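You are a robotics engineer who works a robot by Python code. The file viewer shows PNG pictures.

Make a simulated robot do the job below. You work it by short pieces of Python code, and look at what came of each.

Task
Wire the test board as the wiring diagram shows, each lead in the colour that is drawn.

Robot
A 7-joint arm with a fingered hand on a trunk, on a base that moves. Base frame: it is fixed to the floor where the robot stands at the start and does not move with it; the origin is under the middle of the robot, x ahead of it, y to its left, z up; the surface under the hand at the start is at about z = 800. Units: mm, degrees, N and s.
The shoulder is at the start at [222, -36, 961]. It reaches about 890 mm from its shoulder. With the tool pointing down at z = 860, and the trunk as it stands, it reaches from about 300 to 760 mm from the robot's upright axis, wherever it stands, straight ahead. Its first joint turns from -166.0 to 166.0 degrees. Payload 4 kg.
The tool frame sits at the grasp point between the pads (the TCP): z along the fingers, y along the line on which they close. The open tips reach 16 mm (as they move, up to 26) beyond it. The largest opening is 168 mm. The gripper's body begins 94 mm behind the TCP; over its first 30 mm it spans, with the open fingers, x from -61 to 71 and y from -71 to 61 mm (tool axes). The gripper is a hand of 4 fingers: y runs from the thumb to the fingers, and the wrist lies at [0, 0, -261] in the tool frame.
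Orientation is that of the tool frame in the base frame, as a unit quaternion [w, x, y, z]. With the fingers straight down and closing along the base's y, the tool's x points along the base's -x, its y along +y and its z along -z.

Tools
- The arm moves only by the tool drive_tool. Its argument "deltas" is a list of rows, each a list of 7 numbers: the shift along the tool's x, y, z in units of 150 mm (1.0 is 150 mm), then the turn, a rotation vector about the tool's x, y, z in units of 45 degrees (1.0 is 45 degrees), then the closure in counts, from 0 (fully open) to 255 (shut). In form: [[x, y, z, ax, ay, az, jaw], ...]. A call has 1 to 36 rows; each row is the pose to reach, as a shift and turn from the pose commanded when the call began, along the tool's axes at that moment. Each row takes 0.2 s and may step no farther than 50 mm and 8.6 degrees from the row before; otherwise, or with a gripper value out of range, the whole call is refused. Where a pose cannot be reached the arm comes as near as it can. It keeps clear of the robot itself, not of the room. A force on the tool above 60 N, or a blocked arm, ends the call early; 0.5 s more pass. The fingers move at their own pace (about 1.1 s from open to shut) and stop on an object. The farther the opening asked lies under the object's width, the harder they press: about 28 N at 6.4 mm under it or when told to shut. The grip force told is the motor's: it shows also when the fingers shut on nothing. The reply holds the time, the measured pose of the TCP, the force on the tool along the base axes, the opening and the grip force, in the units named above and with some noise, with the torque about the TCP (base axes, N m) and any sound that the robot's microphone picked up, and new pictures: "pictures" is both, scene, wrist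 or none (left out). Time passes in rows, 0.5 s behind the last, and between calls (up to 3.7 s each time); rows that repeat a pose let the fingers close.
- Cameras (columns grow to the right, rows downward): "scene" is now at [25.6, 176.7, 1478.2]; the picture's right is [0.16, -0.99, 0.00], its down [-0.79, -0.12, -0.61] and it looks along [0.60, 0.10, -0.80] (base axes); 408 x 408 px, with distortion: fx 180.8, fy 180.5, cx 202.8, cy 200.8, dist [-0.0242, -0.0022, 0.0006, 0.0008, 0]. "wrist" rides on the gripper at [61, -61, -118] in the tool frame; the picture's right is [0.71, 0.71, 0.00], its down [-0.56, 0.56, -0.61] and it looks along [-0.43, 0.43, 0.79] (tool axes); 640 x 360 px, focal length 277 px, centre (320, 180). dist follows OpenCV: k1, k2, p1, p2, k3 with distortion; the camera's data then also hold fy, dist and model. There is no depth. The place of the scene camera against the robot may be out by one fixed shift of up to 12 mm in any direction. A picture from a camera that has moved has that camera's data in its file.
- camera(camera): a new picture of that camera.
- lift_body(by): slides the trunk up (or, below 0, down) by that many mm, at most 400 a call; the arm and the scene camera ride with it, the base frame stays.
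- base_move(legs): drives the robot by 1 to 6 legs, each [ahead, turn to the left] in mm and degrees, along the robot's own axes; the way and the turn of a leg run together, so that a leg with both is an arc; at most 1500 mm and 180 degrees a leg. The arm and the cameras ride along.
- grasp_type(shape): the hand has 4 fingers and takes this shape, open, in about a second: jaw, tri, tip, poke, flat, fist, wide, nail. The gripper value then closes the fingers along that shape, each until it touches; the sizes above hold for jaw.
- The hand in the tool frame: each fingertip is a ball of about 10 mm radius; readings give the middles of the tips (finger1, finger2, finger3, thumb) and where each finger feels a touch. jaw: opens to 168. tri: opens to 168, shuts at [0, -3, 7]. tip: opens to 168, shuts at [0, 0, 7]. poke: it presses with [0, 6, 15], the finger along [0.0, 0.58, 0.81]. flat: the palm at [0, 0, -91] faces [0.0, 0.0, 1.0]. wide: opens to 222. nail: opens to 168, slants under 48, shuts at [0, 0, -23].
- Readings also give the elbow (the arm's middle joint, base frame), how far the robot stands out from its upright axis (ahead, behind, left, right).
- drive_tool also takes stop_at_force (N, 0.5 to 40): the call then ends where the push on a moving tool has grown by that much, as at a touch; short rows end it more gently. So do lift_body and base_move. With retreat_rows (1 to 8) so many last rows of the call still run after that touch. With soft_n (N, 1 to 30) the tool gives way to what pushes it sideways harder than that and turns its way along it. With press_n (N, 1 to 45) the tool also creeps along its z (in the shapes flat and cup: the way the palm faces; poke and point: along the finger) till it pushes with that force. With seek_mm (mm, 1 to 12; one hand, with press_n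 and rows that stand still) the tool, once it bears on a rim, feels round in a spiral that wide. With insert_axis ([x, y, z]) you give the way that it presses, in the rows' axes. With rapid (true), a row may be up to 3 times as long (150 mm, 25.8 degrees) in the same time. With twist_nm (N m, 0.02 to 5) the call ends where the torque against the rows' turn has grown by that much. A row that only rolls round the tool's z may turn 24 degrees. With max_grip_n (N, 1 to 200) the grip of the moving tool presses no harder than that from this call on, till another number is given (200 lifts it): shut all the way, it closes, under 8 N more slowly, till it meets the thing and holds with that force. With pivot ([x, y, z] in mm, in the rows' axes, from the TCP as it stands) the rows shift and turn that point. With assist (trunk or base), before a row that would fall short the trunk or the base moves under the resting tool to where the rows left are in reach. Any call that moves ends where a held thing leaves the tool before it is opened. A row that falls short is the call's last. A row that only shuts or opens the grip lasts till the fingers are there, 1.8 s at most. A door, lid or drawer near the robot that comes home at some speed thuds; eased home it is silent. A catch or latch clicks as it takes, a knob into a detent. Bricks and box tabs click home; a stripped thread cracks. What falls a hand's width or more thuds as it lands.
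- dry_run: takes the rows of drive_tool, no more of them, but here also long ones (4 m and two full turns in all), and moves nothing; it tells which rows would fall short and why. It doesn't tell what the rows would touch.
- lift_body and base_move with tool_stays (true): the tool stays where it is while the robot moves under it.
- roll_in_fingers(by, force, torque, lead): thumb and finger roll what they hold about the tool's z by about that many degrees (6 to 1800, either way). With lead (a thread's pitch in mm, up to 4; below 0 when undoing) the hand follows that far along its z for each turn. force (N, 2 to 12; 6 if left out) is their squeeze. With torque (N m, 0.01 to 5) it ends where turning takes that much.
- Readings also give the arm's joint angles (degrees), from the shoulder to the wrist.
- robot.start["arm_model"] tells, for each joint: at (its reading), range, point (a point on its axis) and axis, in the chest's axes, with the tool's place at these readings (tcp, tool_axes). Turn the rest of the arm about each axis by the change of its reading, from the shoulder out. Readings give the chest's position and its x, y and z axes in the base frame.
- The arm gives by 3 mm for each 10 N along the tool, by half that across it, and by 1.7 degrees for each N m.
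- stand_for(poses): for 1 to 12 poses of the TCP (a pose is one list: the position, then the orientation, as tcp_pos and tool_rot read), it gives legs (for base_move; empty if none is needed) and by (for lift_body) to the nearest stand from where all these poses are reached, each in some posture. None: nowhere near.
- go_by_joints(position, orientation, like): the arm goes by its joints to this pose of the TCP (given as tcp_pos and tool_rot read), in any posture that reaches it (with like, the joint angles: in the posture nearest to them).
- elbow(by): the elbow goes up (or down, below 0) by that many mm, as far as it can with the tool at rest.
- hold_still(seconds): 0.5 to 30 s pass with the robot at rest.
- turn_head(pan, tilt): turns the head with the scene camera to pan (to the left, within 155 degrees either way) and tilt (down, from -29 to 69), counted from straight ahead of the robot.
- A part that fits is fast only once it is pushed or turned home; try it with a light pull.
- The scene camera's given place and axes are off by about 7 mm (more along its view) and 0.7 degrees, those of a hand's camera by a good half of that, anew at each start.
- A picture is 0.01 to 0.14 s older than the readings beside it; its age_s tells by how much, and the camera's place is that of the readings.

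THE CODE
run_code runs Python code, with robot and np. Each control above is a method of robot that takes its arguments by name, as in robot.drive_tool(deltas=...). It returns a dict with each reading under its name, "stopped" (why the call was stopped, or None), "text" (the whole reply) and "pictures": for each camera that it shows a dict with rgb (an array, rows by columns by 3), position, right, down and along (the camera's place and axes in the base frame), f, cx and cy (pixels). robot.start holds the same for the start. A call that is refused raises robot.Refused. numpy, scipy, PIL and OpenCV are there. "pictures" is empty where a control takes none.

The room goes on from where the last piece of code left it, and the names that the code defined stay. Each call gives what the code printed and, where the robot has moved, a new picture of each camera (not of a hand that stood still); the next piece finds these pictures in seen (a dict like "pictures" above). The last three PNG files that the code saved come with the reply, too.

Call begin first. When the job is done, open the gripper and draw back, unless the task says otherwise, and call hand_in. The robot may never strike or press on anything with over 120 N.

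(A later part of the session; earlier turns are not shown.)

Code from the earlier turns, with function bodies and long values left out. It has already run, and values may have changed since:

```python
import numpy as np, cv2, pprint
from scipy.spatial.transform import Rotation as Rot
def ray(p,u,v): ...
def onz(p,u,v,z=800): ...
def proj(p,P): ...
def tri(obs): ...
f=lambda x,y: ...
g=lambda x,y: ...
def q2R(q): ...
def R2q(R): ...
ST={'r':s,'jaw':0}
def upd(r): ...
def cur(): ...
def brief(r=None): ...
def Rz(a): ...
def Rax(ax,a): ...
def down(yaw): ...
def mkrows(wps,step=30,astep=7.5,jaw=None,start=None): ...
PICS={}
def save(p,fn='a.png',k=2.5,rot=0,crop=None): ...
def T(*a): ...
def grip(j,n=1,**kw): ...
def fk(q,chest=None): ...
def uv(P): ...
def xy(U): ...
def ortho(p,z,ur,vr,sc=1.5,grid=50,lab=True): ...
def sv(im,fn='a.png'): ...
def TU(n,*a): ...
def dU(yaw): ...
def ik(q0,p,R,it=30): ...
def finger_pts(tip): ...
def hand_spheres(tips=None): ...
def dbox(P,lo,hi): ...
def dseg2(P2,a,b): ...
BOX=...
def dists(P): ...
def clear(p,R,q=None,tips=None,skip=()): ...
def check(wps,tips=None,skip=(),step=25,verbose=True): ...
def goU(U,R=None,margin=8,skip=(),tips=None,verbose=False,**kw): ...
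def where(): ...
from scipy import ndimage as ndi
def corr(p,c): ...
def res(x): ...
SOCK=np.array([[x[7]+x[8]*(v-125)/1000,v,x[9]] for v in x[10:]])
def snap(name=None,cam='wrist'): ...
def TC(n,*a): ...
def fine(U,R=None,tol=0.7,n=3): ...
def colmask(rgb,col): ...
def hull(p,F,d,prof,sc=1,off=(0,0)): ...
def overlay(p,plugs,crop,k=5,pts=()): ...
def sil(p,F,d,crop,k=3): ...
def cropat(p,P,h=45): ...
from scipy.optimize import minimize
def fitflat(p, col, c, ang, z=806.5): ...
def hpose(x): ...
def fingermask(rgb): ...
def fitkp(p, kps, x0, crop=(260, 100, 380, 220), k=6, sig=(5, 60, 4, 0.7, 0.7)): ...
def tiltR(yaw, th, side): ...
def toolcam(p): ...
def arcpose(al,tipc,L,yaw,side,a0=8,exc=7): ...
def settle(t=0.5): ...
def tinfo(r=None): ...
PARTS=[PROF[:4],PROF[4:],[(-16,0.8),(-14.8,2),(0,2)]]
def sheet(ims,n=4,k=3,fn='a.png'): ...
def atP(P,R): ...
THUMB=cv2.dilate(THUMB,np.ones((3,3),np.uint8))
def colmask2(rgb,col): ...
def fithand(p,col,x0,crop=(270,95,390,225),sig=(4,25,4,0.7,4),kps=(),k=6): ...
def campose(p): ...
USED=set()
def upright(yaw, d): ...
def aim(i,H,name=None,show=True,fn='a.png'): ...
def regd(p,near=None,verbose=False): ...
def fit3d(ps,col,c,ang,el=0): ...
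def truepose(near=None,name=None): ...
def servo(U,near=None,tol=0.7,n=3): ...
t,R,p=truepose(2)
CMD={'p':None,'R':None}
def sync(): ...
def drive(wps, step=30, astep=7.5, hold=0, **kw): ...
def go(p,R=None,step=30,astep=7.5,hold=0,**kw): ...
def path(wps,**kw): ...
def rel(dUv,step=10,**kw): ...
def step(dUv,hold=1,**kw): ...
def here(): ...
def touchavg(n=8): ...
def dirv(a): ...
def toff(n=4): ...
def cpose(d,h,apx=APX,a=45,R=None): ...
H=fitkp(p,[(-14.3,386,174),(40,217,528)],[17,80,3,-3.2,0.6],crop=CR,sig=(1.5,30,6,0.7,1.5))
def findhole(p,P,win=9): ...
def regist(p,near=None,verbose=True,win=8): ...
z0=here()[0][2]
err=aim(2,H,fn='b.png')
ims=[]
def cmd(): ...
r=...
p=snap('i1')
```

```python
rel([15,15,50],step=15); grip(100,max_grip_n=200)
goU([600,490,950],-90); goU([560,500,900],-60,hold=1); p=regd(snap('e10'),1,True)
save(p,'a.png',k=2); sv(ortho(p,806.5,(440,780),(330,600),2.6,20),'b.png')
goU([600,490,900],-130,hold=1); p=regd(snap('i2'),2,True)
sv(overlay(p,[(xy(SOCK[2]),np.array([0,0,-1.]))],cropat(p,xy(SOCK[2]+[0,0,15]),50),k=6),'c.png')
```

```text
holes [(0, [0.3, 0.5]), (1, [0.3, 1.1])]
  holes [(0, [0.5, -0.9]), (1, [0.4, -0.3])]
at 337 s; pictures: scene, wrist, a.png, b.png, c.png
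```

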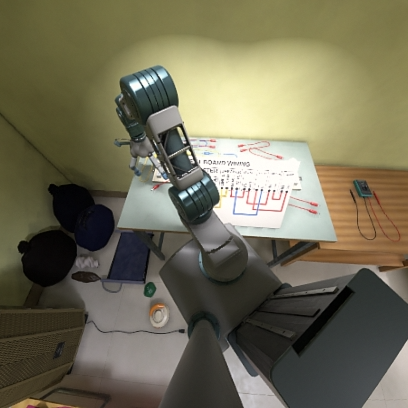

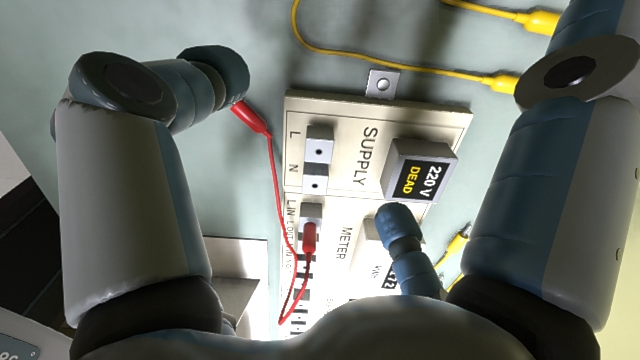

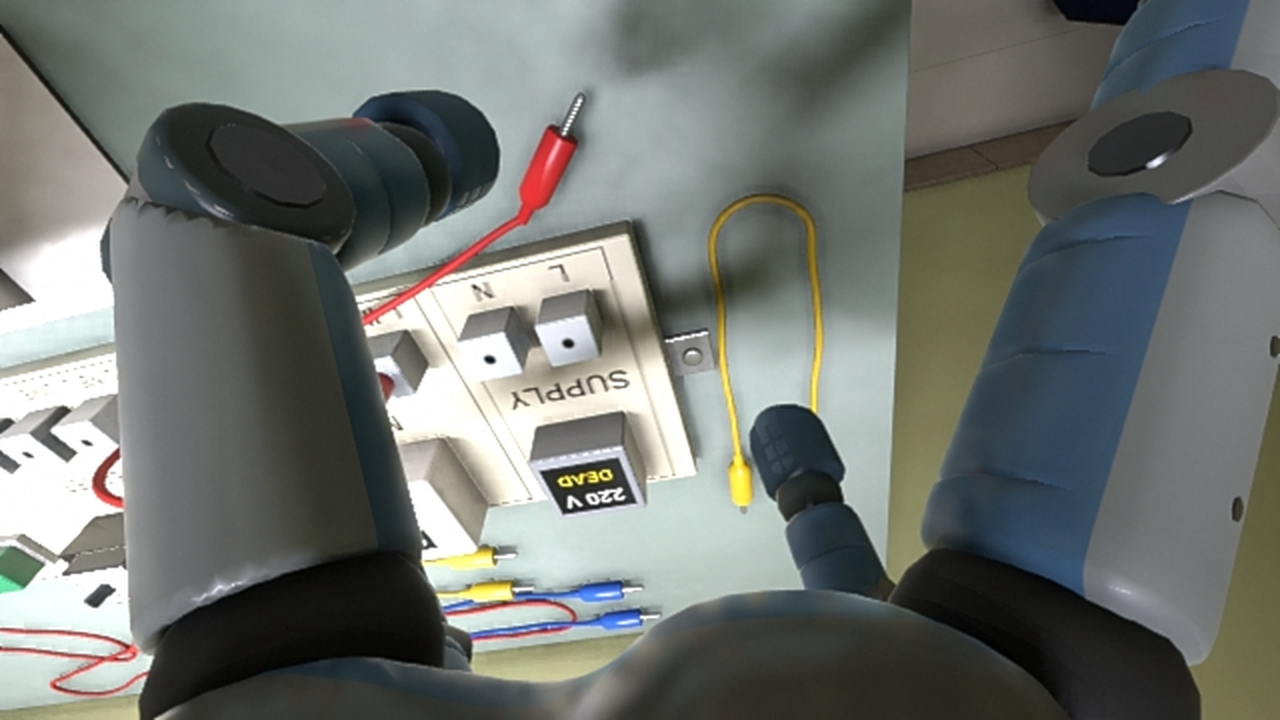

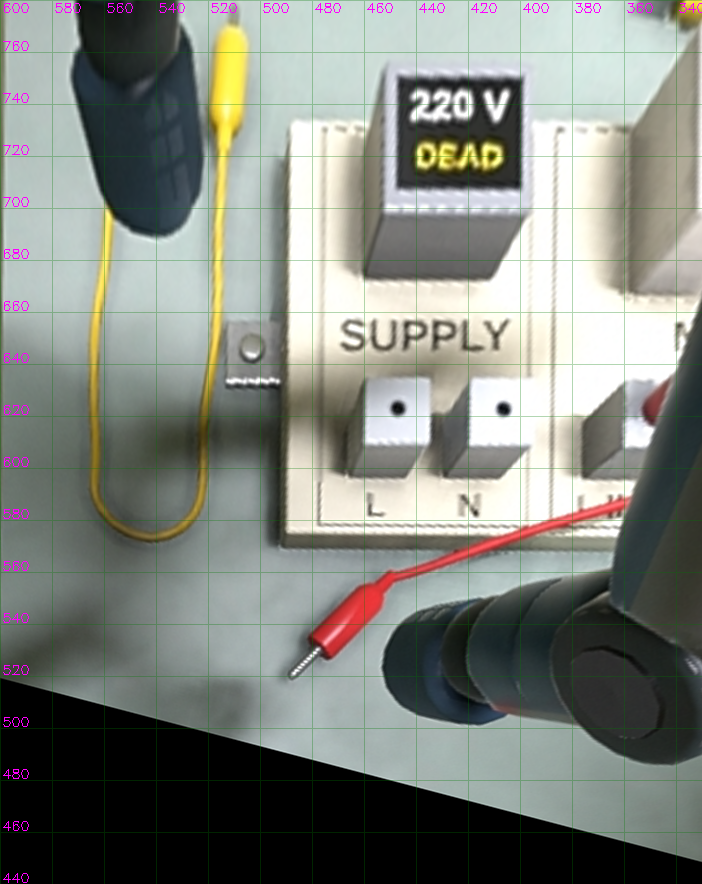

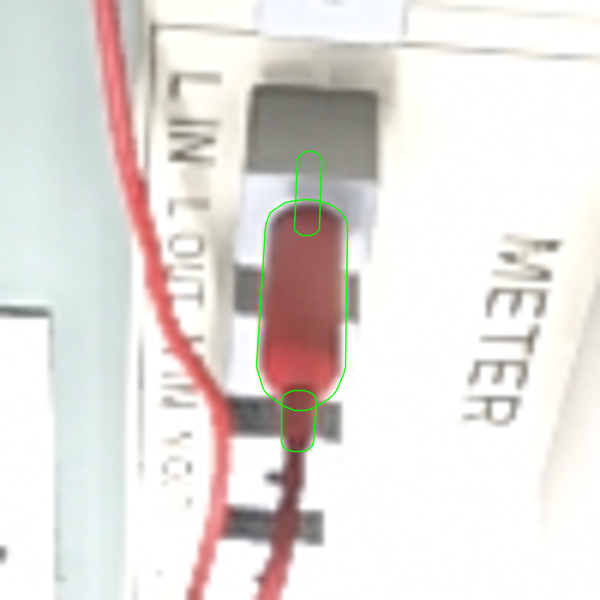

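```python
def hpose(x):
    ph,ga=np.radians(x[1]),np.radians(x[2]); d=np.array([np.cos(ph)*np.cos(ga),np.sin(ga),np.sin(ph)*np.cos(ga)]); n=np.array([-np.sin(ph),0,np.cos(ph)])
    return np.array([0,x[3],6.9])+x[4]*n+x[0]*d,d
def colmask2(rgb,col):
    f_=rgb.astype(float); R_,G_,B_=f_[...,0],f_[...,1],f_[...,2]
    if col=='r': return np.clip(((R_-G_)/(R_+10)-0.06)/0.22,0,1)
    if col=='y': return np.clip(((R_-B_)/(R_+10)-0.28)/0.25,0,1)*(G_>0.45*R_)
    if col=='b': return np.clip(((B_-np.maximum(R_,G_))/(B_+10)-0.30)/0.14,0,1)
def silb(p,F,d,crop,k=3):
    W,H_=crop[2]-crop[0],crop[3]-crop[1]; m=np.zeros((H_*k,W*k),np.uint8)
    cv2.fillConvexPoly(m,np.round((hull(p,F,d,PARTS[0],k,crop[:2])-.5)*16).astype(np.int32),255,cv2.LINE_AA,4)
    return cv2.resize(m,(W,H_),interpolation=cv2.INTER_AREA)/255.
def feel(n=3):
    T_=[]; P_=[]
    for i in range(n):
        r=ST['r'] if i==0 else settle(0.5); t=r.get('touch')
        if t and t[1] and t[3]: T_.append([t[1],t[3]]); P_.append([r['fingertips'][1],r['fingertips'][3]])
    if not T_: return None
    m=np.mean(T_,0); c=np.mean(P_,0)
    return dict(off=np.array([m[:,0].mean(),m[:,2].mean()-6.9]),y=m[:,1].mean(),chord=m[0,1]-m[1,1],thumb=c[1],dz=c[1,2]-c[0,2])
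def eoff(fe,ph): ph=np.radians(ph); return 1.7*float(fe['off']@[-np.sin(ph),np.cos(ph)])
def fith(col,x0,fe=None,kps=(),p=None,sig=(2,25,3,0.6,1.0),crop=(270,95,390,225),k=6,span=20):
    p=snap('last') if p is None else p
    q=toolcam(p); sl=np.s_[crop[1]:crop[3],crop[0]:crop[2]]; x0=np.array(x0,float); TM=THUMB
    if fe is not None:
        x0[3]=fe['y']; sh=proj(q,[0,fe['thumb'][1],7.])[0]-proj(q,[0,-12.5,7.])[0]
        TM=cv2.warpAffine(THUMB,np.float32([[1,0,round(sh[0])],[0,1,round(sh[1])]]),(640,360))
    M=colmask2(p['rgb'],col); Mo=cv2.morphologyEx(np.maximum(M,TM).astype(np.float32),cv2.MORPH_OPEN,cv2.getStructuringElement(cv2.MORPH_ELLIPSE,(15,15)))
    Wt=(np.minimum(M,Mo)-(1-M)*1.0-0.25*(M-np.minimum(M,Mo)))[sl]*(1-TM[sl])
    sc=np.array([1,3,2,0.7,1])
    def cost(y):
        x=y*sc; F,d=hpose(x); xp=x0.copy()
        if fe is not None: xp[4]=eoff(fe,x[1])
        c=-(silb(q,F,d,crop)*Wt).sum()+5*(((x-xp)/sig)**2).sum()
        for s_,a,b in kps: c+=10*((proj(q,F-s_*d)[0]-(np.array([a,b])/k+crop[:2]))**2).sum()
        return c
    y0=min((np.array([x0[0]+a,x0[1]+b,x0[2],x0[3],x0[4] if fe is None else eoff(fe,x0[1]+b)])/sc for a in (-2,0,2) for b in np.linspace(-span,span,9)),key=cost)
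    for _ in range(2): y0=minimize(cost,y0,method='Nelder-Mead',options=dict(initial_simplex=np.vstack([y0,y0+1.2*np.eye(5)]),xatol=0.05,fatol=0.1)).x
    x=y0*sc; F,d=hpose(x)
    return dict(x=x,F=F,d=d,tip=F+16*d,im=overlay(q,[(F,d)],crop,k=k),p=p)
def small(im,f_=0.55): return cv2.resize(im,None,fx=f_,fy=f_,interpolation=cv2.INTER_AREA)
def strip(ims,fn='a.png',n=4):
    ims=[cv2.resize(i,(396,429),interpolation=cv2.INTER_AREA) for i in ims]; n=min(n,len(ims))
    while len(ims)%n: ims.append(ims[0]*0)
    sv(np.vstack([np.hstack(ims[i:i+n]) for i in range(0,len(ims),n)]),fn)
G={}
def look_plug(col,c,ang,z=806.5):
    p=snap('lp'); A=fitflat(p,col,c,ang,z); t,R=campose(p); pc,Rc=cmd()
    A['shift']=uv(pc-t)*[1,1,0]; print('  plug F',A['F'],'ang',round(A['ang'],1),'fill',round(A['fill'],2),'cmd-cam',uv(pc-t)); return A
def tipsat(jaw):
    r_=9.3+(255-jaw)*0.33; return [[124,0,-13],[0,r_,7],[-124,0,-13],[0,-r_,7]]
def pick(col,c,ang,side=1,yaw=None,tilt=0,s=15,z=806.5,jaw=220,off=(0,0),margin=0,hover=62,force=2):
    Y=(lambda a: (a-180 if side>0 else a) if yaw is None else yaw)
    R=tiltR(Y(ang),tilt,side); grip(165,max_grip_n=200)
    goU([c[0],c[1],z+hover],R,hold=1)
    A=look_plug(col,c,ang,z)
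    if A['fill']<0.75: sv(A['im']); raise RuntimeError('bad fit')
    R=tiltR(Y(A['ang']),tilt,side); P=A['F']-s*A['d']+[off[0],off[1],0]; U=P+[0,0,4.5]-uv(R@np.array([0,0,6.9]))
    cl=clear(xy(U),R,tips=tipsat(jaw),skip=('table',) if z<812 else ('board',)); print('  clear',cl[:3])
    if cl[0][0]<margin: sv(A['im']); raise RuntimeError('no room')
    U=U+A['shift']; grip(jaw)
    goU(U+[0,0,25],R,margin=margin); goU(U+[0,0,6],R,margin=margin-3,step=8)
    r=rel([0,0,-10],step=1.2,stop_at_force=2.5); im0=snap()['rgb'][95:225,270:390]; print('  down at',uv(cur()[0]),r.get('touch'))
    if uv(cur()[0])[2]>U[2]+3.5: save(snap(),'a.png',k=2); raise RuntimeError('stopped high')
    grip(255,n=12,max_grip_n=force); fe=feel(1)
    if fe is None: grip(255,n=6); fe=feel(1)
    if fe is None: save(snap(),'a.png',k=2); raise RuntimeError('no grasp')
    rel([0,0,30],step=6,hold=1); fe=feel(2); print('  feel',fe)
    if fe is None: raise RuntimeError('lost')
    H=fith(col,[s,(90-90*side)-side*tilt,0,0,0],fe,sig=(4,6,4,0.6,1.0),span=5); print('  held',H['x'])
    G.update(col=col,side=side,H=H); strip([A['im'],im0,H['im']])
    return H
goU([545,470,900],-45)
H=pick('r',(541,466),135,side=1,tilt=3)
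```

```text
plug F [535.3 472.5 806.5] ang 121.3 fill 0.92 cmd-cam [ 0.8  2.  -1.9]
  clear [(-10.0, 'socks', 'f2'), (-2.6, 'board', 'f1'), (36.1, 'meter', 'f2')]
Traceback (most recent call last):
  File "code59", line 74, in <module>
    H=pick('r',(541,466),135,side=1,tilt=3)
  File "code59", line 60, in pick
    if cl[0][0]<margin: sv(A['im']); raise RuntimeError('no room')
                                     ^^^^^^^^^^^^^^^^^^^^^^^^^^^^^
RuntimeError: no room
at 342 s; pictures: scene, wrist, a.png
```

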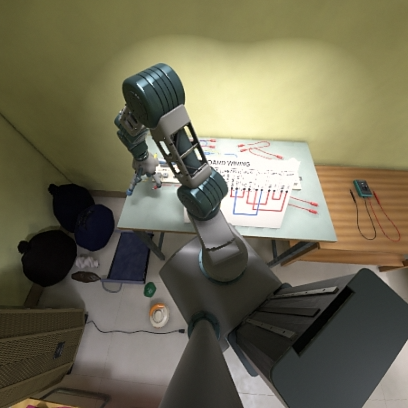

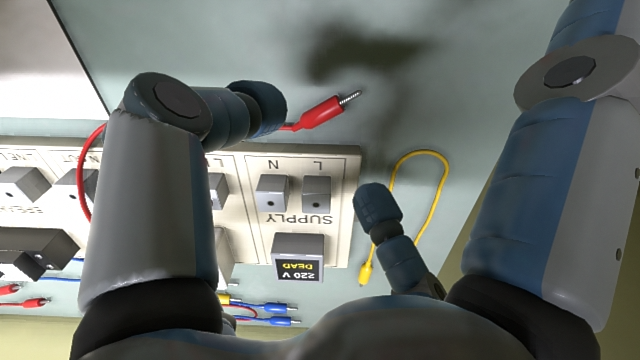

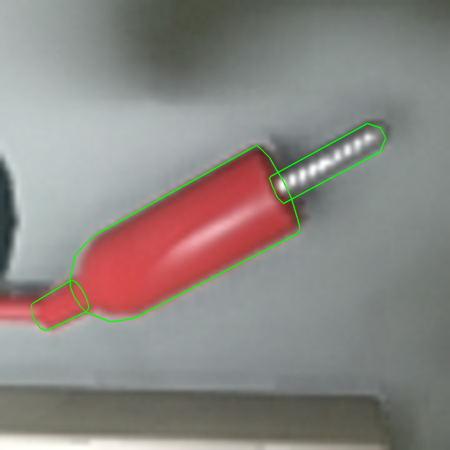

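```python
BOX.pop('socks',None)
_dists0=dists
def dists(P):
    D=_dists0(P)
    D['socks']=np.min([dbox(P,(a-11.3,b-11.3,700),(a+11.3,b+11.3,841)) for a,b,_ in SOCK],0)
    if USED:
        D['plugs']=np.min([np.minimum(np.hypot(np.maximum(np.hypot(P[:,0]-SOCK[i,0],P[:,1]-SOCK[i,1])-6.5,0),np.maximum(P[:,2]-872,0)),np.hypot(np.maximum(np.hypot(P[:,0]-SOCK[i,0],P[:,1]-SOCK[i,1])-2.5,0),np.maximum(P[:,2]-882,0))) for i in USED],0)
    return D
def plan_pick(A,side,s=15,z=806.5,maxd=18,show=4):
    out=[]; sk=('table',) if z<812 else ('board',)
    for dy in np.arange(-maxd,maxd+1,3):
        yaw=A['ang']+dy-(180 if side>0 else 0)
        for tilt in ((0,-3,3) if z<812 else (0,-5,5)):
            R=tiltR(yaw,tilt,side)
            for jaw,o in ((220,0),(220,3.5),(220,-3.5),(226,0),(226,3),(226,-3)):
                off=uv(R[:,1])*o; P=A['F']-s*A['d']+off; U=P+[0,0,4.5]-uv(R@np.array([0,0,6.9]))
                c1=clear(xy(U),R,tips=tipsat(jaw),skip=sk)[0]; t2=tipsat(245); t2[0]=[116,0,-6]; t2[2]=[-116,0,-6]
                c2=clear(xy(U),R,tips=t2,skip=sk)[0]; c=min(c1,c2)
                out.append((round(min(c[0],6)-0.012*dy*dy-0.15*abs(tilt)-0.25*abs(o)-0.1*(jaw-220),1),dict(yaw=float(yaw),tilt=tilt,jaw=jaw,off=off[:2].round(1).tolist()),float(dy),c))
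    out.sort(key=lambda a:-a[0])
    for o in out[:show]: print('  ',o)
    return out[0][1]
A=look_plug('r',(543,460),121); pl=plan_pick(A,1)
B=fit3d([regd(PICS['lp'],1),regd(PICS['e10'],1)],'r',np.array([543,460,807]),125,0); print(B['F'],B['ang'],B['el']); sv(B['im'])
```

```text
plug F [535.3 472.6 806.5] ang 121.3 fill 0.92 cmd-cam [ 0.8  2.  -1.9]
   (np.float64(-1.5), {'yaw': -40.71544323866243, 'tilt': 3, 'jaw': 220, 'off': [-2.3, -2.7]}, 18.0, (3.7, 'socks', 'f2'))
   (np.float64(-1.6), {'yaw': -43.71544323866243, 'tilt': 3, 'jaw': 226, 'off': [0.0, 0.0]}, 15.0, (2.1, 'socks', 'f2'))
   (np.float64(-1.7), {'yaw': -40.71544323866243, 'tilt': 3, 'jaw': 226, 'off': [0.0, 0.0]}, 18.0, (3.2, 'board', 'f1'))
   (np.float64(-1.7), {'yaw': -40.71544323866243, 'tilt': 3, 'jaw': 226, 'off': [-2.0, -2.3]}, 18.0, (4.0, 'socks', 'f2'))
[536.8 472.  802.4] 132.63052934347863 -17.89697254275404
at 342 s; pictures: a.png
```

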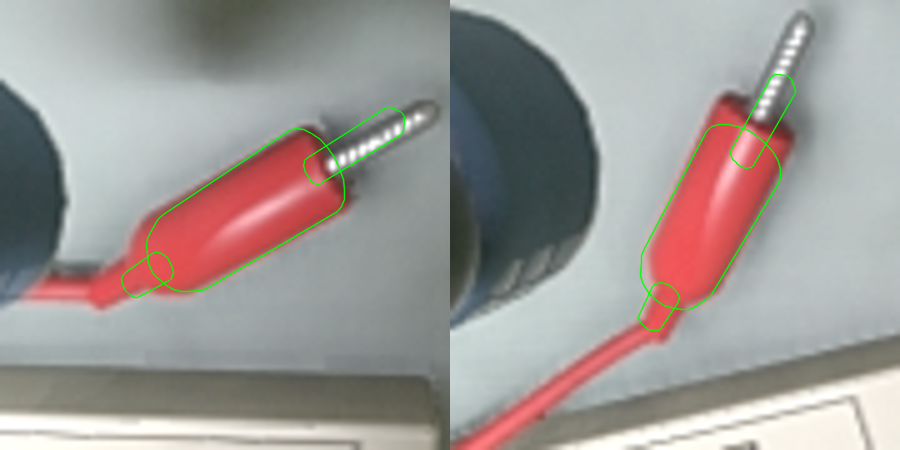

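```python
H=pick('r',(543,460),121,side=1,yaw=-41.5,tilt=3,jaw=224,off=(-1.5,-1.5))
```

```text
plug F [535.1 472.7 806.5] ang 121.4 fill 0.92 cmd-cam [ 0.4  1.2 -1. ]
  clear [(4.1, 'board', 'f1'), (6.6, 'plugs', 'f2'), (9.4, 'socks', 'f2')]
STOPPED stopped in row 9: the force on the tool changed by as much as was aske
  down at [540.8 458.8 817.4] [None, [6.0, 19.8, 18.1], None, [6.0, -20.2, 17.8]]
STOPPED stopped in row 4: the held thing left the tool; the commanded pose is 
  feel None
Traceback (most recent call last):
  File "code61", line 1, in <module>
    H=pick('r',(543,460),121,side=1,yaw=-41.5,tilt=3,jaw=224,off=(-1.5,-1.5))
  File "code59", line 69, in pick
    if fe is None: raise RuntimeError('lost')
                   ^^^^^^^^^^^^^^^^^^^^^^^^^^
RuntimeError: lost
at 353 s; pictures: scene, wrist
```

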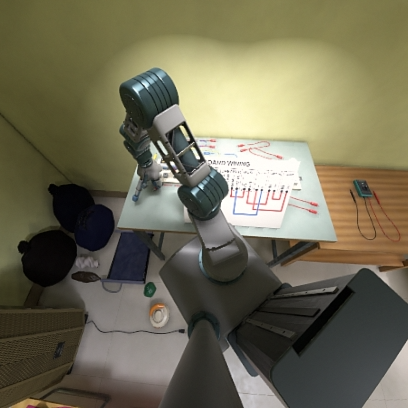

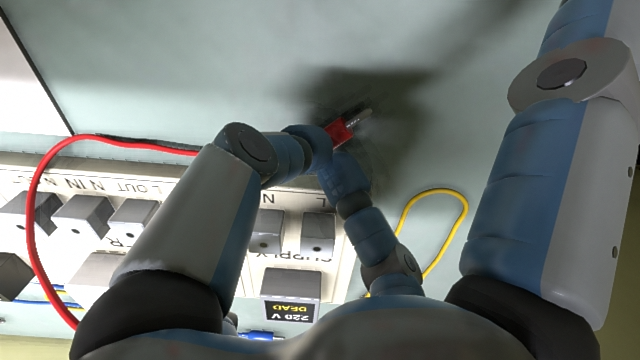

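```python
tinfo(); grip(165,max_grip_n=200); goU([543,460,868],None,hold=1)
A=look_plug('r',(543,460),130); pl=plan_pick(A,1); sv(A['im'])
```

```text
gap 0.1 gf 1.6 tips [0.1, 9.3, 7.0] [-0.1, -6.1, 6.5] idle [120.9, 0.6, -9.8] touch None meanF [-0.12, 0.18, 0.04]
  plug F [530.7 470.  806.5] ang 133.2 fill 0.92 cmd-cam [ 0.7 -0.9 -0.9]
   (np.float64(3.6), {'yaw': -37.82284814120311, 'tilt': 3, 'jaw': 220, 'off': [0.0, 0.0]}, 9.0, (5.0, 'board', 'f2'))
   (np.float64(3.0), {'yaw': -37.82284814120311, 'tilt': 3, 'jaw': 226, 'off': [0.0, 0.0]}, 9.0, (5.0, 'board', 'f2'))
   (np.float64(2.9), {'yaw': -40.82284814120311, 'tilt': 3, 'jaw': 220, 'off': [0.0, 0.0]}, 6.0, (3.8, 'socks', 'f2'))
   (np.float64(2.8), {'yaw': -34.82284814120311, 'tilt': 3, 'jaw': 220, 'off': [0.0, 0.0]}, 12.0, (5.0, 'board', 'f2'))
at 356 s; pictures: scene, wrist, a.png
```

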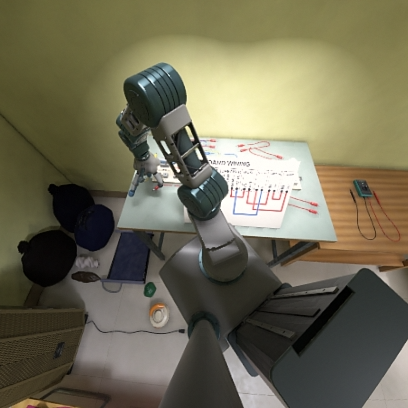

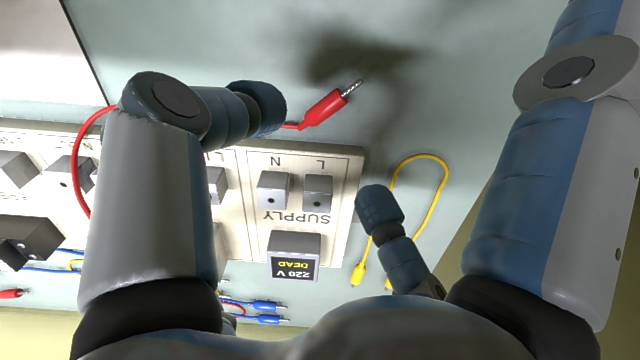

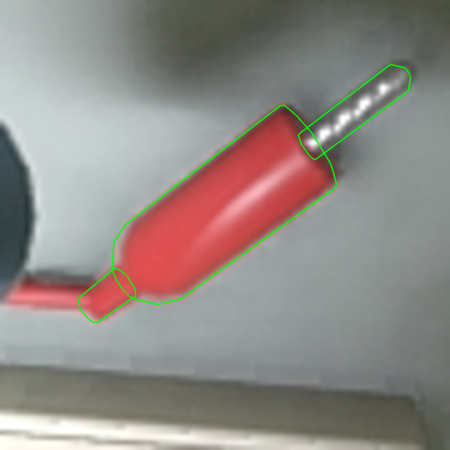

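```python
def pick(col,c,ang,side=1,yaw=None,tilt=0,s=15,z=806.5,jaw=220,off=(0,0),margin=0,hover=62,force=3,lift=30):
    Y=(lambda a: (a-180 if side>0 else a) if yaw is None else yaw)
    R=tiltR(Y(ang),tilt,side); grip(165,max_grip_n=200)
    goU([c[0],c[1],z+hover],R,hold=1,margin=2)
    A=look_plug(col,c,ang,z)
    if A['fill']<0.75: sv(A['im']); raise RuntimeError('bad fit')
    R=tiltR(Y(A['ang']),tilt,side); P=A['F']-s*A['d']+[off[0],off[1],0]; U=P+[0,0,4.5]-uv(R@np.array([0,0,6.9]))
    cl=clear(xy(U),R,tips=tipsat(jaw),skip=('table',) if z<812 else ('board',)); print('  clear',cl[:3])
    if cl[0][0]<margin: sv(A['im']); raise RuntimeError('no room')
    U=U+A['shift']; grip(jaw)
    goU(U+[0,0,25],R,margin=margin); goU(U+[0,0,6],R,margin=margin-3,step=8)
    r=rel([0,0,-10],step=1.2,stop_at_force=2.5); im0=snap()['rgb'][95:225,270:390]; print('  down at',uv(cur()[0]),r.get('touch'))
    if uv(cur()[0])[2]>U[2]+3.5: save(snap(),'a.png',k=2); raise RuntimeError('stopped high')
    for i in range(4):
        grip(255,n=4,max_grip_n=force)
        if ST['r']['grip_force']>0.7*force: break
    tinfo(); im1=snap()['rgb'][95:225,270:390]
    rel([0,0,lift],step=6,hold=1); fe=feel(2); tinfo()
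    if fe is None: strip([A['im'],im0,im1]); raise RuntimeError('lost')
    H=fith(col,[s,(90-90*side)-side*tilt,0,0,0],fe,sig=(4,6,4,0.6,1.0),span=5); print('  held',H['x'],'off',fe['off'])
    G.update(col=col,side=side,H=H); strip([A['im'],im0,im1,H['im']])
    return H
H=pick('r',(541,459),133,side=1,yaw=-40,tilt=3,jaw=220)
```

```text
plug F [530.  470.4 806.5] ang 133.0 fill 0.92 cmd-cam [ 0.7 -0.3 -0.9]
  clear [(5.0, 'board', 'f1'), (9.0, 'plugs', 'f2'), (10.1, 'socks', 'f2')]
STOPPED stopped in row 8: the force on the tool changed by as much as was aske
  down at [539.  459.7 819.4] [None, None, None, [5.4, -21.7, 17.6]]
  gap 6.6 gf 3.0 tips [0.2, 11.5, 6.8] [-0.1, -13.3, 6.9] idle [114.5, 0.2, -4.7] touch [None, [1.4, 5.5, 10.4], None, [-1.2, -6.0, 10.0]] meanF [0.11, 0.16, 0.42]
  gap 6.5 gf 3.2 tips [0.2, 11.5, 6.8] [-0.1, -13.3, 6.9] idle [111.8, 0.1, -4.2] touch [None, [0.4, 6.2, 10.1], None, [-1.0, -6.3, 11.4]] meanF [0.18, 0.25, 0.07]
  held [13.5 -6.6  3.4  0.8  5.1] off [0.2 3.9]
at 366 s; pictures: scene, wrist, a.png
```

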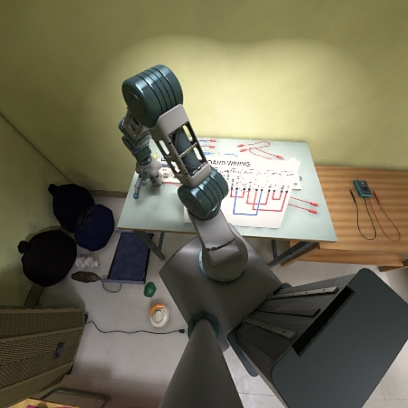

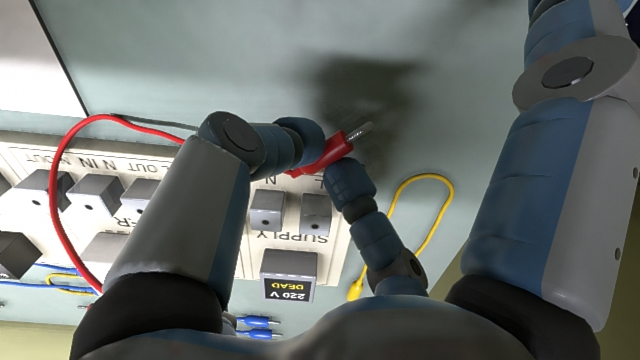

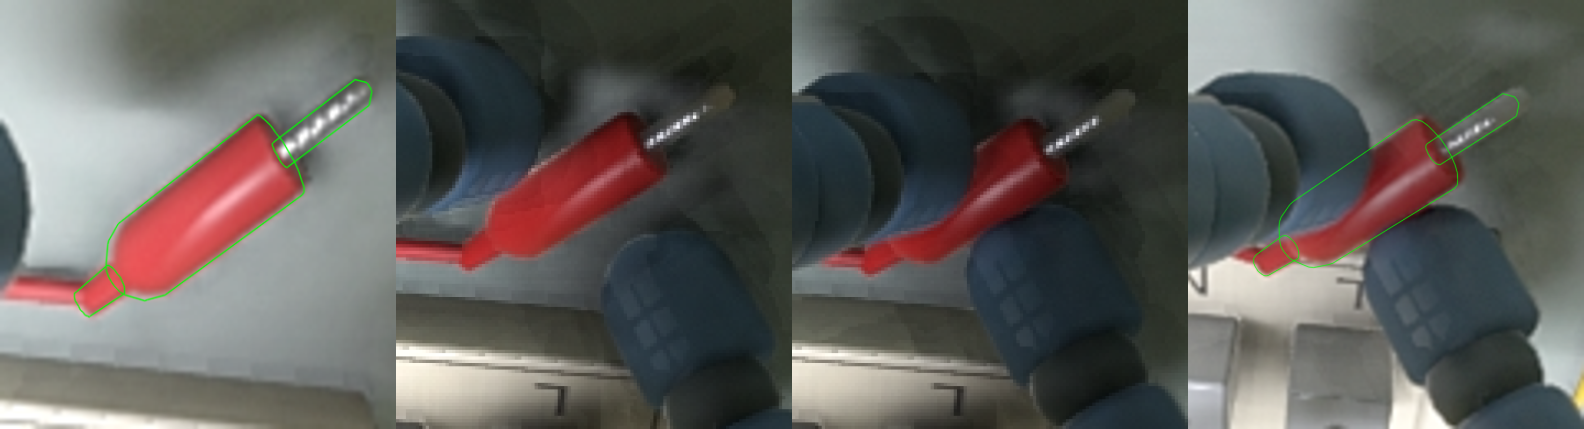

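```python
def yawfor(delta,side): return delta-180 if side>0 else delta
def center(U0,zmin,dz=1.5,emin=0.6,fmax=9,show=True):
    # go down from U0 till the plug lies on the line between the tips
    col,H=G['col'],G['H']; x=H['x'].copy(); ims=[]; z=U0[2]; R=cmd()[1]
    while z-dz>=zmin:
        z-=dz; r=path([([U0[0],U0[1],z],R)],hold=3); fe=feel(2)
        if fe is None or r['stopped']: strip(ims+[snap()['rgb'][95:225,270:390]]); raise RuntimeError('lost')
        F=uv(r['mean force']); H=fith(col,x,fe,span=10); x=H['x']; e=eoff(fe,x[1])*G['side']; ims.append(H['im'])
        print('  z',round(z,1),'F',F,'off',fe['off'],'e',round(e,1),'chord',round(fe['chord'],1),'x',x)
        G['H']=H
        if e<emin or np.linalg.norm(F)>fmax: break
    if show: strip(ims[-4:])
    return H
Rs=dU(yawfor(180,1))
goU([560,450,905],None,step=15); goU([633,400,910],Rs,step=15); goU([633,312,885],Rs,step=15,hold=1)
t,R,p=truepose(4); print(t,here()[0],p.get('off')); tinfo()
U0=np.array([633,312,866.])+(here()[0]-t)*[1,1,0]; goU(U0,Rs,margin=0,step=8)
H=center(U0,848)
```

```text
STOPPED stopped in row 2: the held thing left the tool; the commanded pose is 
Traceback (most recent call last):
  File "code64", line 15, in <module>
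    goU([560,450,905],None,step=15); goU([633,400,910],Rs,step=15); goU([633,312,885],Rs,step=15,hold=1)
                                                                    ~~~^^^^^^^^^^^^^^^^^^^^^^^^^^^^^^^^^
  File "code15", line 63, in goU
    if d<margin or e>3: raise RuntimeError(f'unsafe {w[:3]} ik {e}')
                        ^^^^^^^^^^^^^^^^^^^^^^^^^^^^^^^^^^^^^^^^^^^^
RuntimeError: unsafe [(-2.8, 'plugs', 'f1'), (14.4, 'card', 'cam'), (23.8, 'meter', 'f1')] ik 0.03806561189263584
at 368 s; pictures: scene, wrist
```

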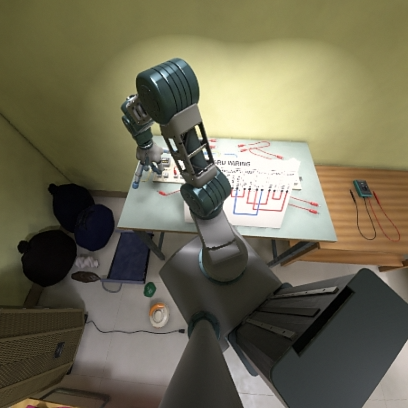

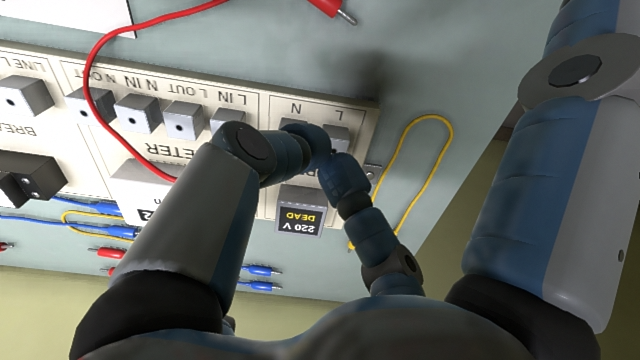

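```python
class Lost(Exception): pass
_goU0=goU
def goU(*a,**k):
    r=_goU0(*a,**k)
    if r['stopped'] and 'left the tool' in r['stopped']: raise Lost(r['stopped'])
    return r
where(); grip(165,max_grip_n=200)
goU([540,450,920],None); goU([505,450,880],-60,hold=1); p=snap('e11'); sv(ortho(p,806.5,(420,640),(330,560),3.5,20),'a.png')
```

```text
t 367.7 U [566.3 446.8 905.4] yaw -36.5 zaxis [  2.3  -1.6 -57.2] F [-0.   0.5  0.4] gap 0.0 gf 3.0 J [16.3, -25.2, 16.2, 120.2, 3.8, 43.2, -8.0] trunk 0.0 [(49.1, 'socks', 'f1'), (61.1, 'card', 'shoulder')]
at 371 s; pictures: scene, wrist, a.png
```

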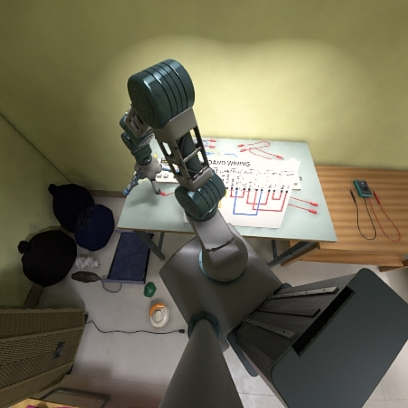

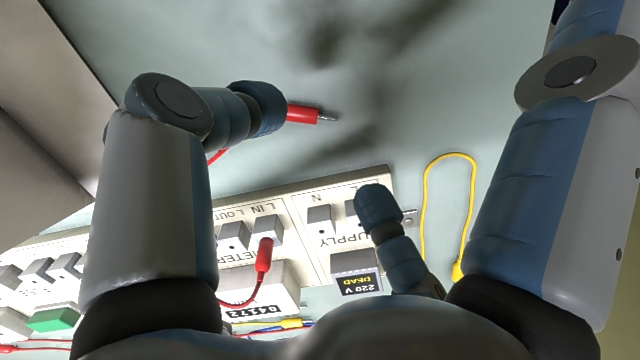

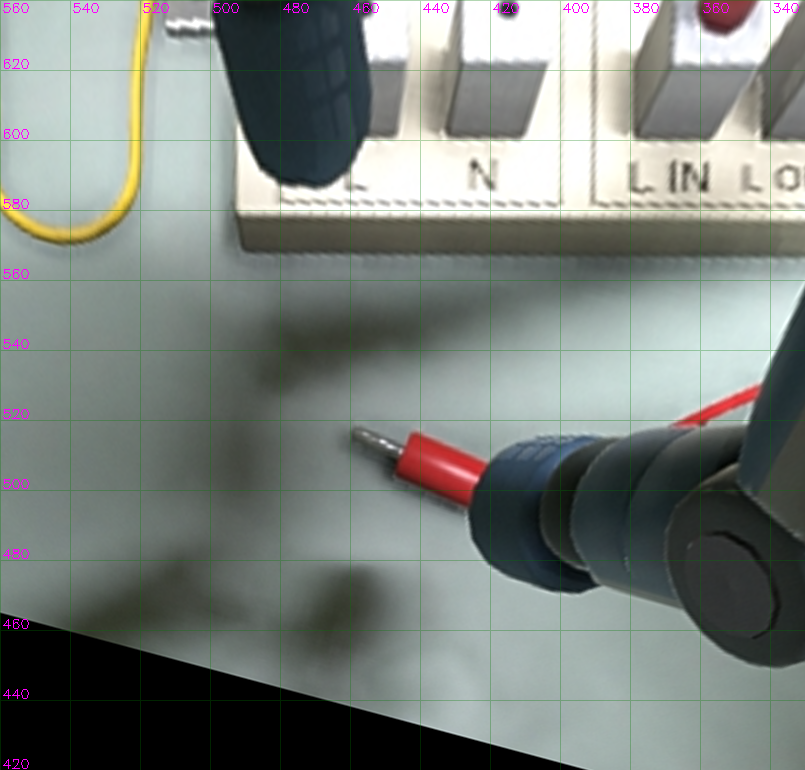

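```python
def still(n,**kw):
    r=upd(robot.drive_tool(deltas=[[0,0,0,0,0,0,float(ST['jaw'])]]*n,pictures='none',**kw))
    if r['stopped']: print('STOPPED',r['stopped'][:90])
    return r
def pick(col,c,ang,side=1,yaw=None,tilt=0,s=15,z=806.5,jaw=222,off=(0,0),margin=0,hover=62,force=3,lift=12,press=5):
    Y=(lambda a: (a-180 if side>0 else a) if yaw is None else yaw)
    R=tiltR(Y(ang),tilt,side); grip(165,max_grip_n=200)
    goU([c[0],c[1],z+hover],R,hold=1,margin=2)
    A=look_plug(col,c,ang,z)
    if A['fill']<0.75: sv(A['im']); raise RuntimeError('bad fit')
    R=tiltR(Y(A['ang']),tilt,side); P=A['F']-s*A['d']+[off[0],off[1],0]; U=P+[0,0,4.5]-uv(R@np.array([0,0,6.9]))
    cl=clear(xy(U),R,tips=tipsat(jaw),skip=('table',) if z<812 else ('board',)); print('  clear',cl[:3])
    if cl[0][0]<margin: sv(A['im']); raise RuntimeError('no room')
    U=U+A['shift']; grip(jaw)
    goU(U+[0,0,25],R,margin=margin); goU(U+[0,0,6],R,margin=margin-3,step=8)
    r=rel([0,0,-10],step=1.2,stop_at_force=2.5); im0=snap()['rgb'][95:225,270:390]; print('  down at',uv(cur()[0]),r.get('touch'))
    if uv(cur()[0])[2]>U[2]+3.5: save(snap(),'a.png',k=2); raise RuntimeError('stopped high')
    for i in range(3):
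        r=step([0,0,-1.3],hold=2); print('  press',uv(r['mean force']),r.get('touch'))
        if r['mean force'][2]>press-1.5: break
    for i in range(5):
        grip(255,n=4,max_grip_n=force); t=ST['r'].get('touch')
        if ST['r']['grip_force']>0.7*force and ST['r']['finger_gap']<9: break
    tinfo(); im1=snap()['rgb'][95:225,270:390]
    rel([0,0,lift],step=3,hold=1); fe=feel(4); tinfo()
    if fe is None: strip([A['im'],im0,im1]); raise Lost('lost')
    H=fith(col,[s,(90-90*side)-side*tilt,0,0,0],fe,sig=(4,6,4,0.6,1.0),span=5); print('  held',H['x'],'off',fe['off'],'chord',fe['chord'])
    G.update(col=col,side=side,H=H,fe=fe); strip([A['im'],im0,im1,H['im']])
    return H
H=pick('r',(505,431),67,side=1)
```

```text
plug F [510.4 442.8 806.5] ang 66.5 fill 0.93 cmd-cam [-1.7  1.1 -1.8]
  clear [(17.1, 'foot', 'f2'), (24.3, 'socks', 'f1'), (25.6, 'board', 'f1')]
STOPPED stopped in row 9: the force on the tool changed by as much as was aske
  down at [503.6 428.8 817.5] [None, [-1.1, 20.9, 17.8], None, [-1.9, -21.5, 18.2]]
  press [-0.1 -0.2  4.2] [None, [-0.4, 21.8, 17.4], None, [-1.3, -20.9, 17.8]]
  gap 9.0 gf 3.0 tips [0.2, 13.2, 6.0] [-0.2, -13.0, 6.1] idle [111.6, 0.5, -3.8] touch [None, [0.1, 7.8, 10.9], None, [-0.3, -7.5, 11.8]] meanF [-0.7, 0.13, 3.19]
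  gap 8.3 gf 3.4 tips [-0.1, 14.4, 7.0] [-0.2, -13.0, 6.1] idle [111.6, 0.5, -3.8] touch [None, [-0.4, 6.9, 10.4], None, [-0.1, -5.4, 9.3]] meanF [0.02, 0.17, 0.02]
  held [14.7  1.7  1.2  1.1  4.1] off [-0.1  2.8] chord 12.225
at 387 s; pictures: scene, wrist, a.png
```

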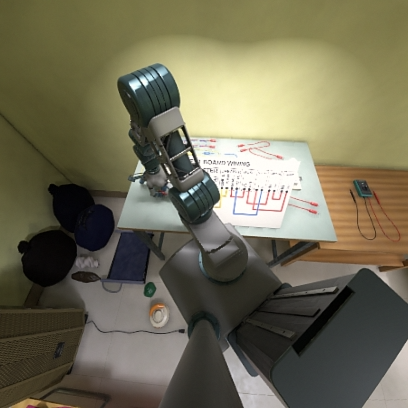

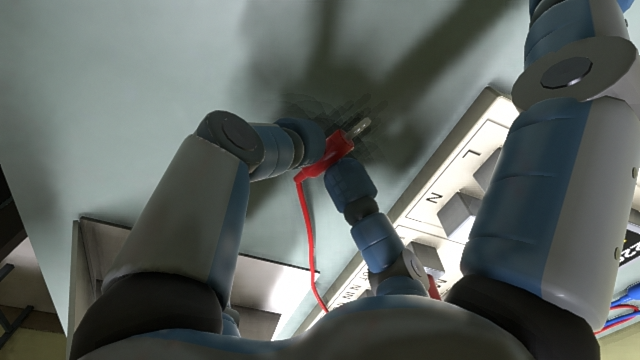

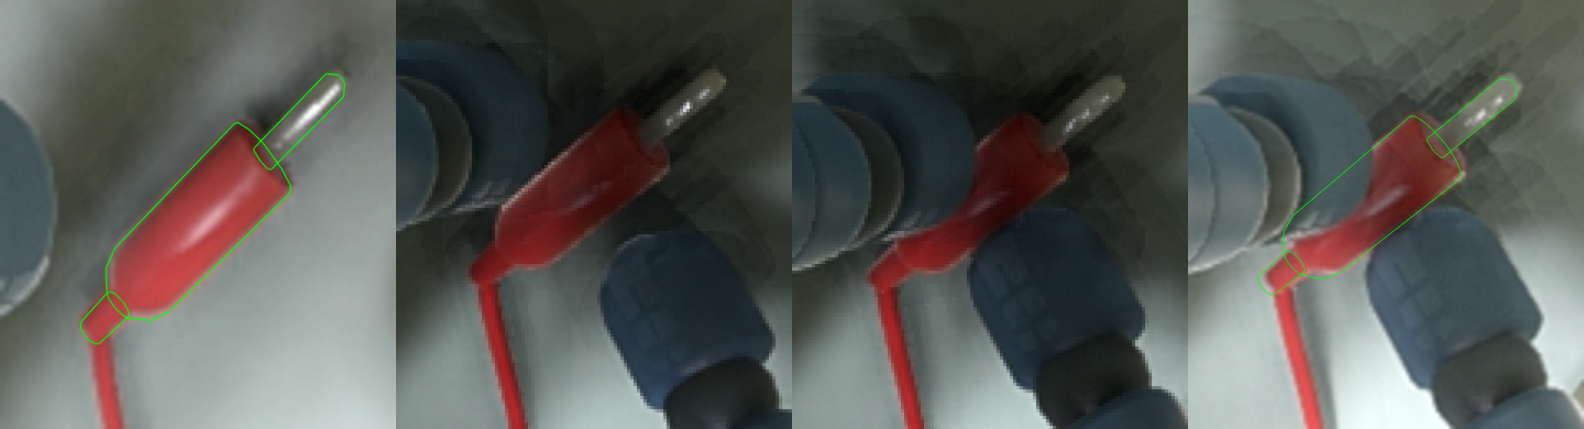

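```python
goU([520,435,905],None,step=15); goU([640,420,910],dU(-70),step=15); goU([640,330,905],Rs,step=15); goU([633,312,885],Rs,step=15,hold=1)
t,R,p=truepose(4); print(t,here()[0],p.get('off')); tinfo()
U0=np.array([633,312,866.])+(here()[0]-t)*[1,1,0]; goU(U0,Rs,margin=0,step=8)
H=center(U0,848)
```

```text
[633.3 312.8 885. ] [633. 312. 885.] [-0.3 -0.5  0. ]
  gap 8.9 gf 3.9 tips [-0.2, 13.0, 6.3] [-0.2, -13.0, 6.1] idle [110.7, 0.7, -3.8] touch [None, [0.0, 6.3, 8.8], None, [0.1, -5.9, 8.2]] meanF None
  z 864.5 F [ 0.2 -0.1 -0.2] off [-0.3  3. ] e 5.1 chord 11.8 x [14.7  2.7  2.8  0.6  4. ]
  z 863.0 F [-0.3 -0.3  0.2] off [-0.4  2.6] e 4.5 chord 12.1 x [15.1  5.1  3.2  0.3  3.6]
  z 861.5 F [-0.1 -0.1  0.4] off [0.1 3. ] e 5.0 chord 12.2 x [15.5  8.5  3.   0.4  4. ]
  z 860.0 F [ 0.3 -0.2  0.5] off [-0.9  3.3] e 5.9 chord 12.5 x [15.7 12.5  1.9  0.6  4.7]
  z 858.5 F [-0.4 -0.2  1.9] off [-0.9  2. ] e 3.6 chord 12.0 x [15.8 12.1  1.2  0.2  3.5]
  z 857.0 F [ 0.  -0.2  4. ] off [-1.3  2.1] e 3.9 chord 11.8 x [15.4 10.4  0.5  0.1  3.3]
  z 855.5 F [-0.5 -0.1  7.2] off [-0.7  0.8] e 1.6 chord 11.8 x [15.6  9.7 -0.  -0.4  1.8]
  z 854.0 F [-0.9 -0.2 10.5] off [-0.5  1. ] e 1.8 chord 12.2 x [15.4  9.2 -0.2 -0.2  1.8]
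at 406 s; pictures: scene, wrist, a.png
```

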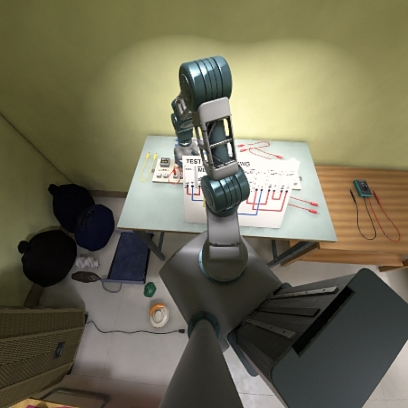

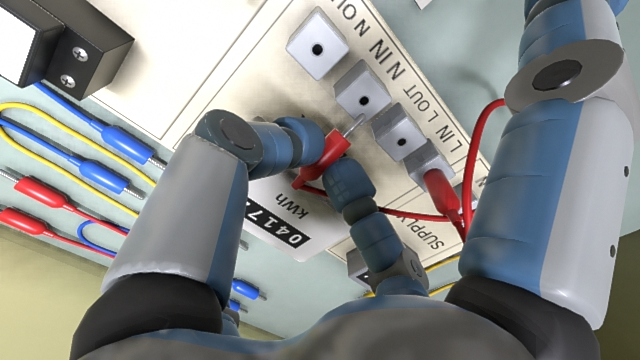

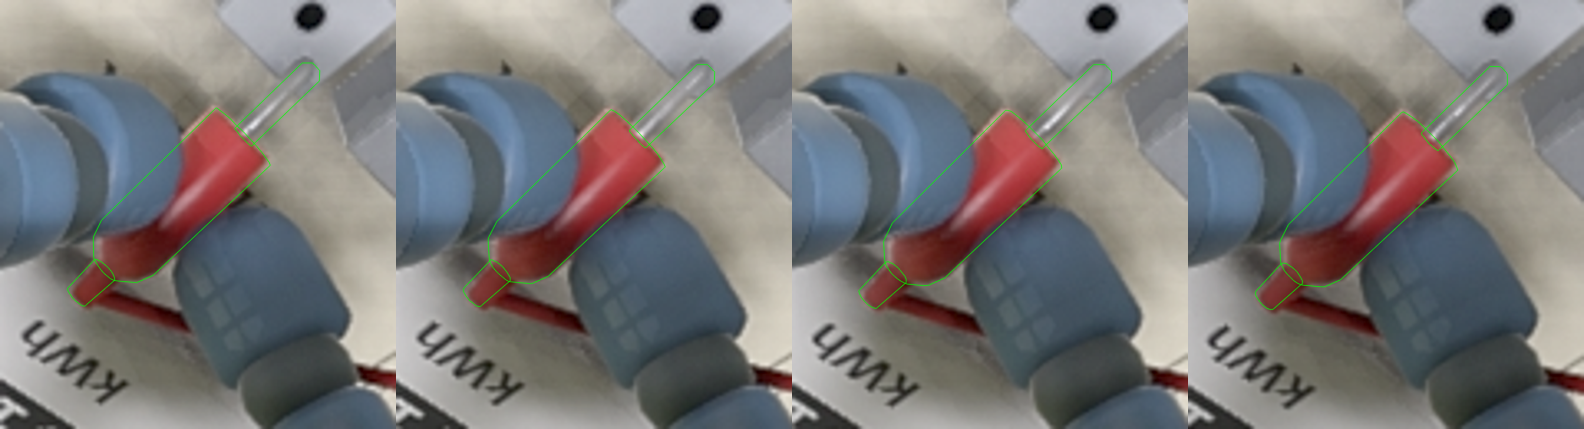

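```python
r=grip(255,n=6,max_grip_n=2); print(uv(r['mean force']),feel(3))
rel([0,0,14],step=3,hold=1); fe=feel(5); H=fith('r',H['x'],fe,span=8); print(fe,H['x']); G['H']=H; strip([H['im']])
```

```text
[-0.7 -0.3 10.8] {'off': array([-0.6,  1.1]), 'y': np.float64(0.016666666666666607), 'chord': np.float64(12.366666666666667), 'thumb': array([ -0.2, -13. ,   6.1]), 'dz': np.float64(0.5)}
{'off': array([-1. ,  2.6]), 'y': np.float64(0.33999999999999986), 'chord': np.float64(9.239999999999998), 'thumb': array([  0.4, -11.6,   6.2]), 'dz': np.float64(0.6000000000000005)} [15.1  9.4 -0.3  0.2  4.5]
at 412 s; pictures: scene, wrist, a.png
```

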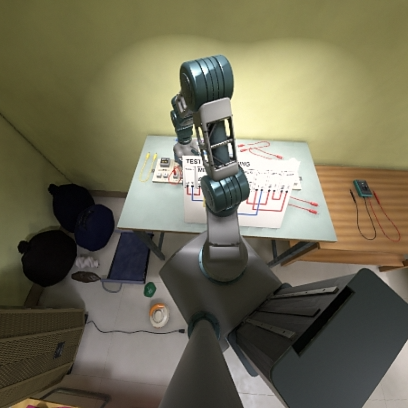

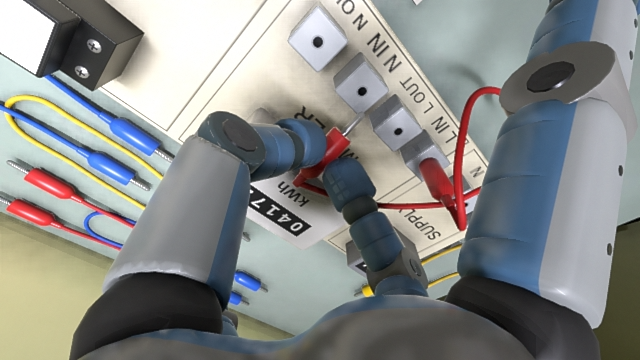

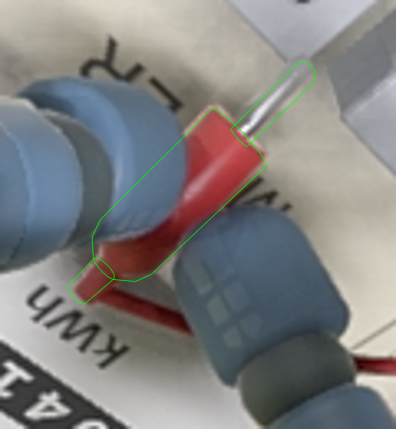

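```python
def feel(n=3):
    T_=[]; P_=[]
    for i in range(n):
        r=ST['r'] if i==0 else settle(0.5); t=r.get('touch')
        if t and t[1] and t[3]: T_.append([t[1],t[3]]); P_.append([r['fingertips'][1],r['fingertips'][3]])
    if not T_: return None
    m=np.mean(T_,0); c=np.mean(P_,0)
    return dict(off=np.array([m[:,0].mean(),m[:,2].mean()-6.9]),y=float(m[:,1].mean()),chord=float(m[0,1]-m[1,1]),thumb=c[1],dz=float(c[1,2]-c[0,2]),dist=float(c[0,1]-c[1,1]),zc=float(c[:,2].mean()))
def pf(fe): return 'None' if fe is None else f"off {fe['off']} y {fe['y']:.1f} chord {fe['chord']:.1f} dist {fe['dist']:.1f} zc {fe['zc']:.1f}"
path([([U0[0],U0[1],858],Rs)],step=3,hold=1); r=grip(255,n=8,max_grip_n=1); print(uv(r['mean force']),r['grip_force'],pf(feel(2)))
for z in (856.5,855,853.5,852):
    r=path([([U0[0],U0[1],z],Rs)],hold=6); print(z,uv(r['mean force']),r['grip_force'],r['fingertips'][0],pf(feel(3)))
    if r['mean force'][2]>12: break
H=fith('r',H['x'],feel(2),span=8); print(H['x']); strip([H['im']])
```

```text
[-0.8 -0.3  6. ] 0.8 off [-1.3  2.2] y 0.5 chord 10.8 dist 25.1 zc 6.7
856.5 [-0.5 -0.6  7.4] 0.9 [121.1, -0.8, -9.9] off [-1.  2.] y 0.8 chord 11.5 dist 25.1 zc 6.6
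855 [-0.7 -0.2  9.7] 0.7 [121.1, -0.8, -9.9] off [-0.9  1.8] y 0.4 chord 11.0 dist 25.1 zc 6.6
853.5 [-0.3 -0.4 12.9] 0.7 [121.1, -0.8, -9.9] off [-1.1  2. ] y 0.5 chord 10.9 dist 25.1 zc 6.6
[14.7 11.8 -0.8  0.7  2.7]
at 424 s; pictures: scene, wrist, a.png
```

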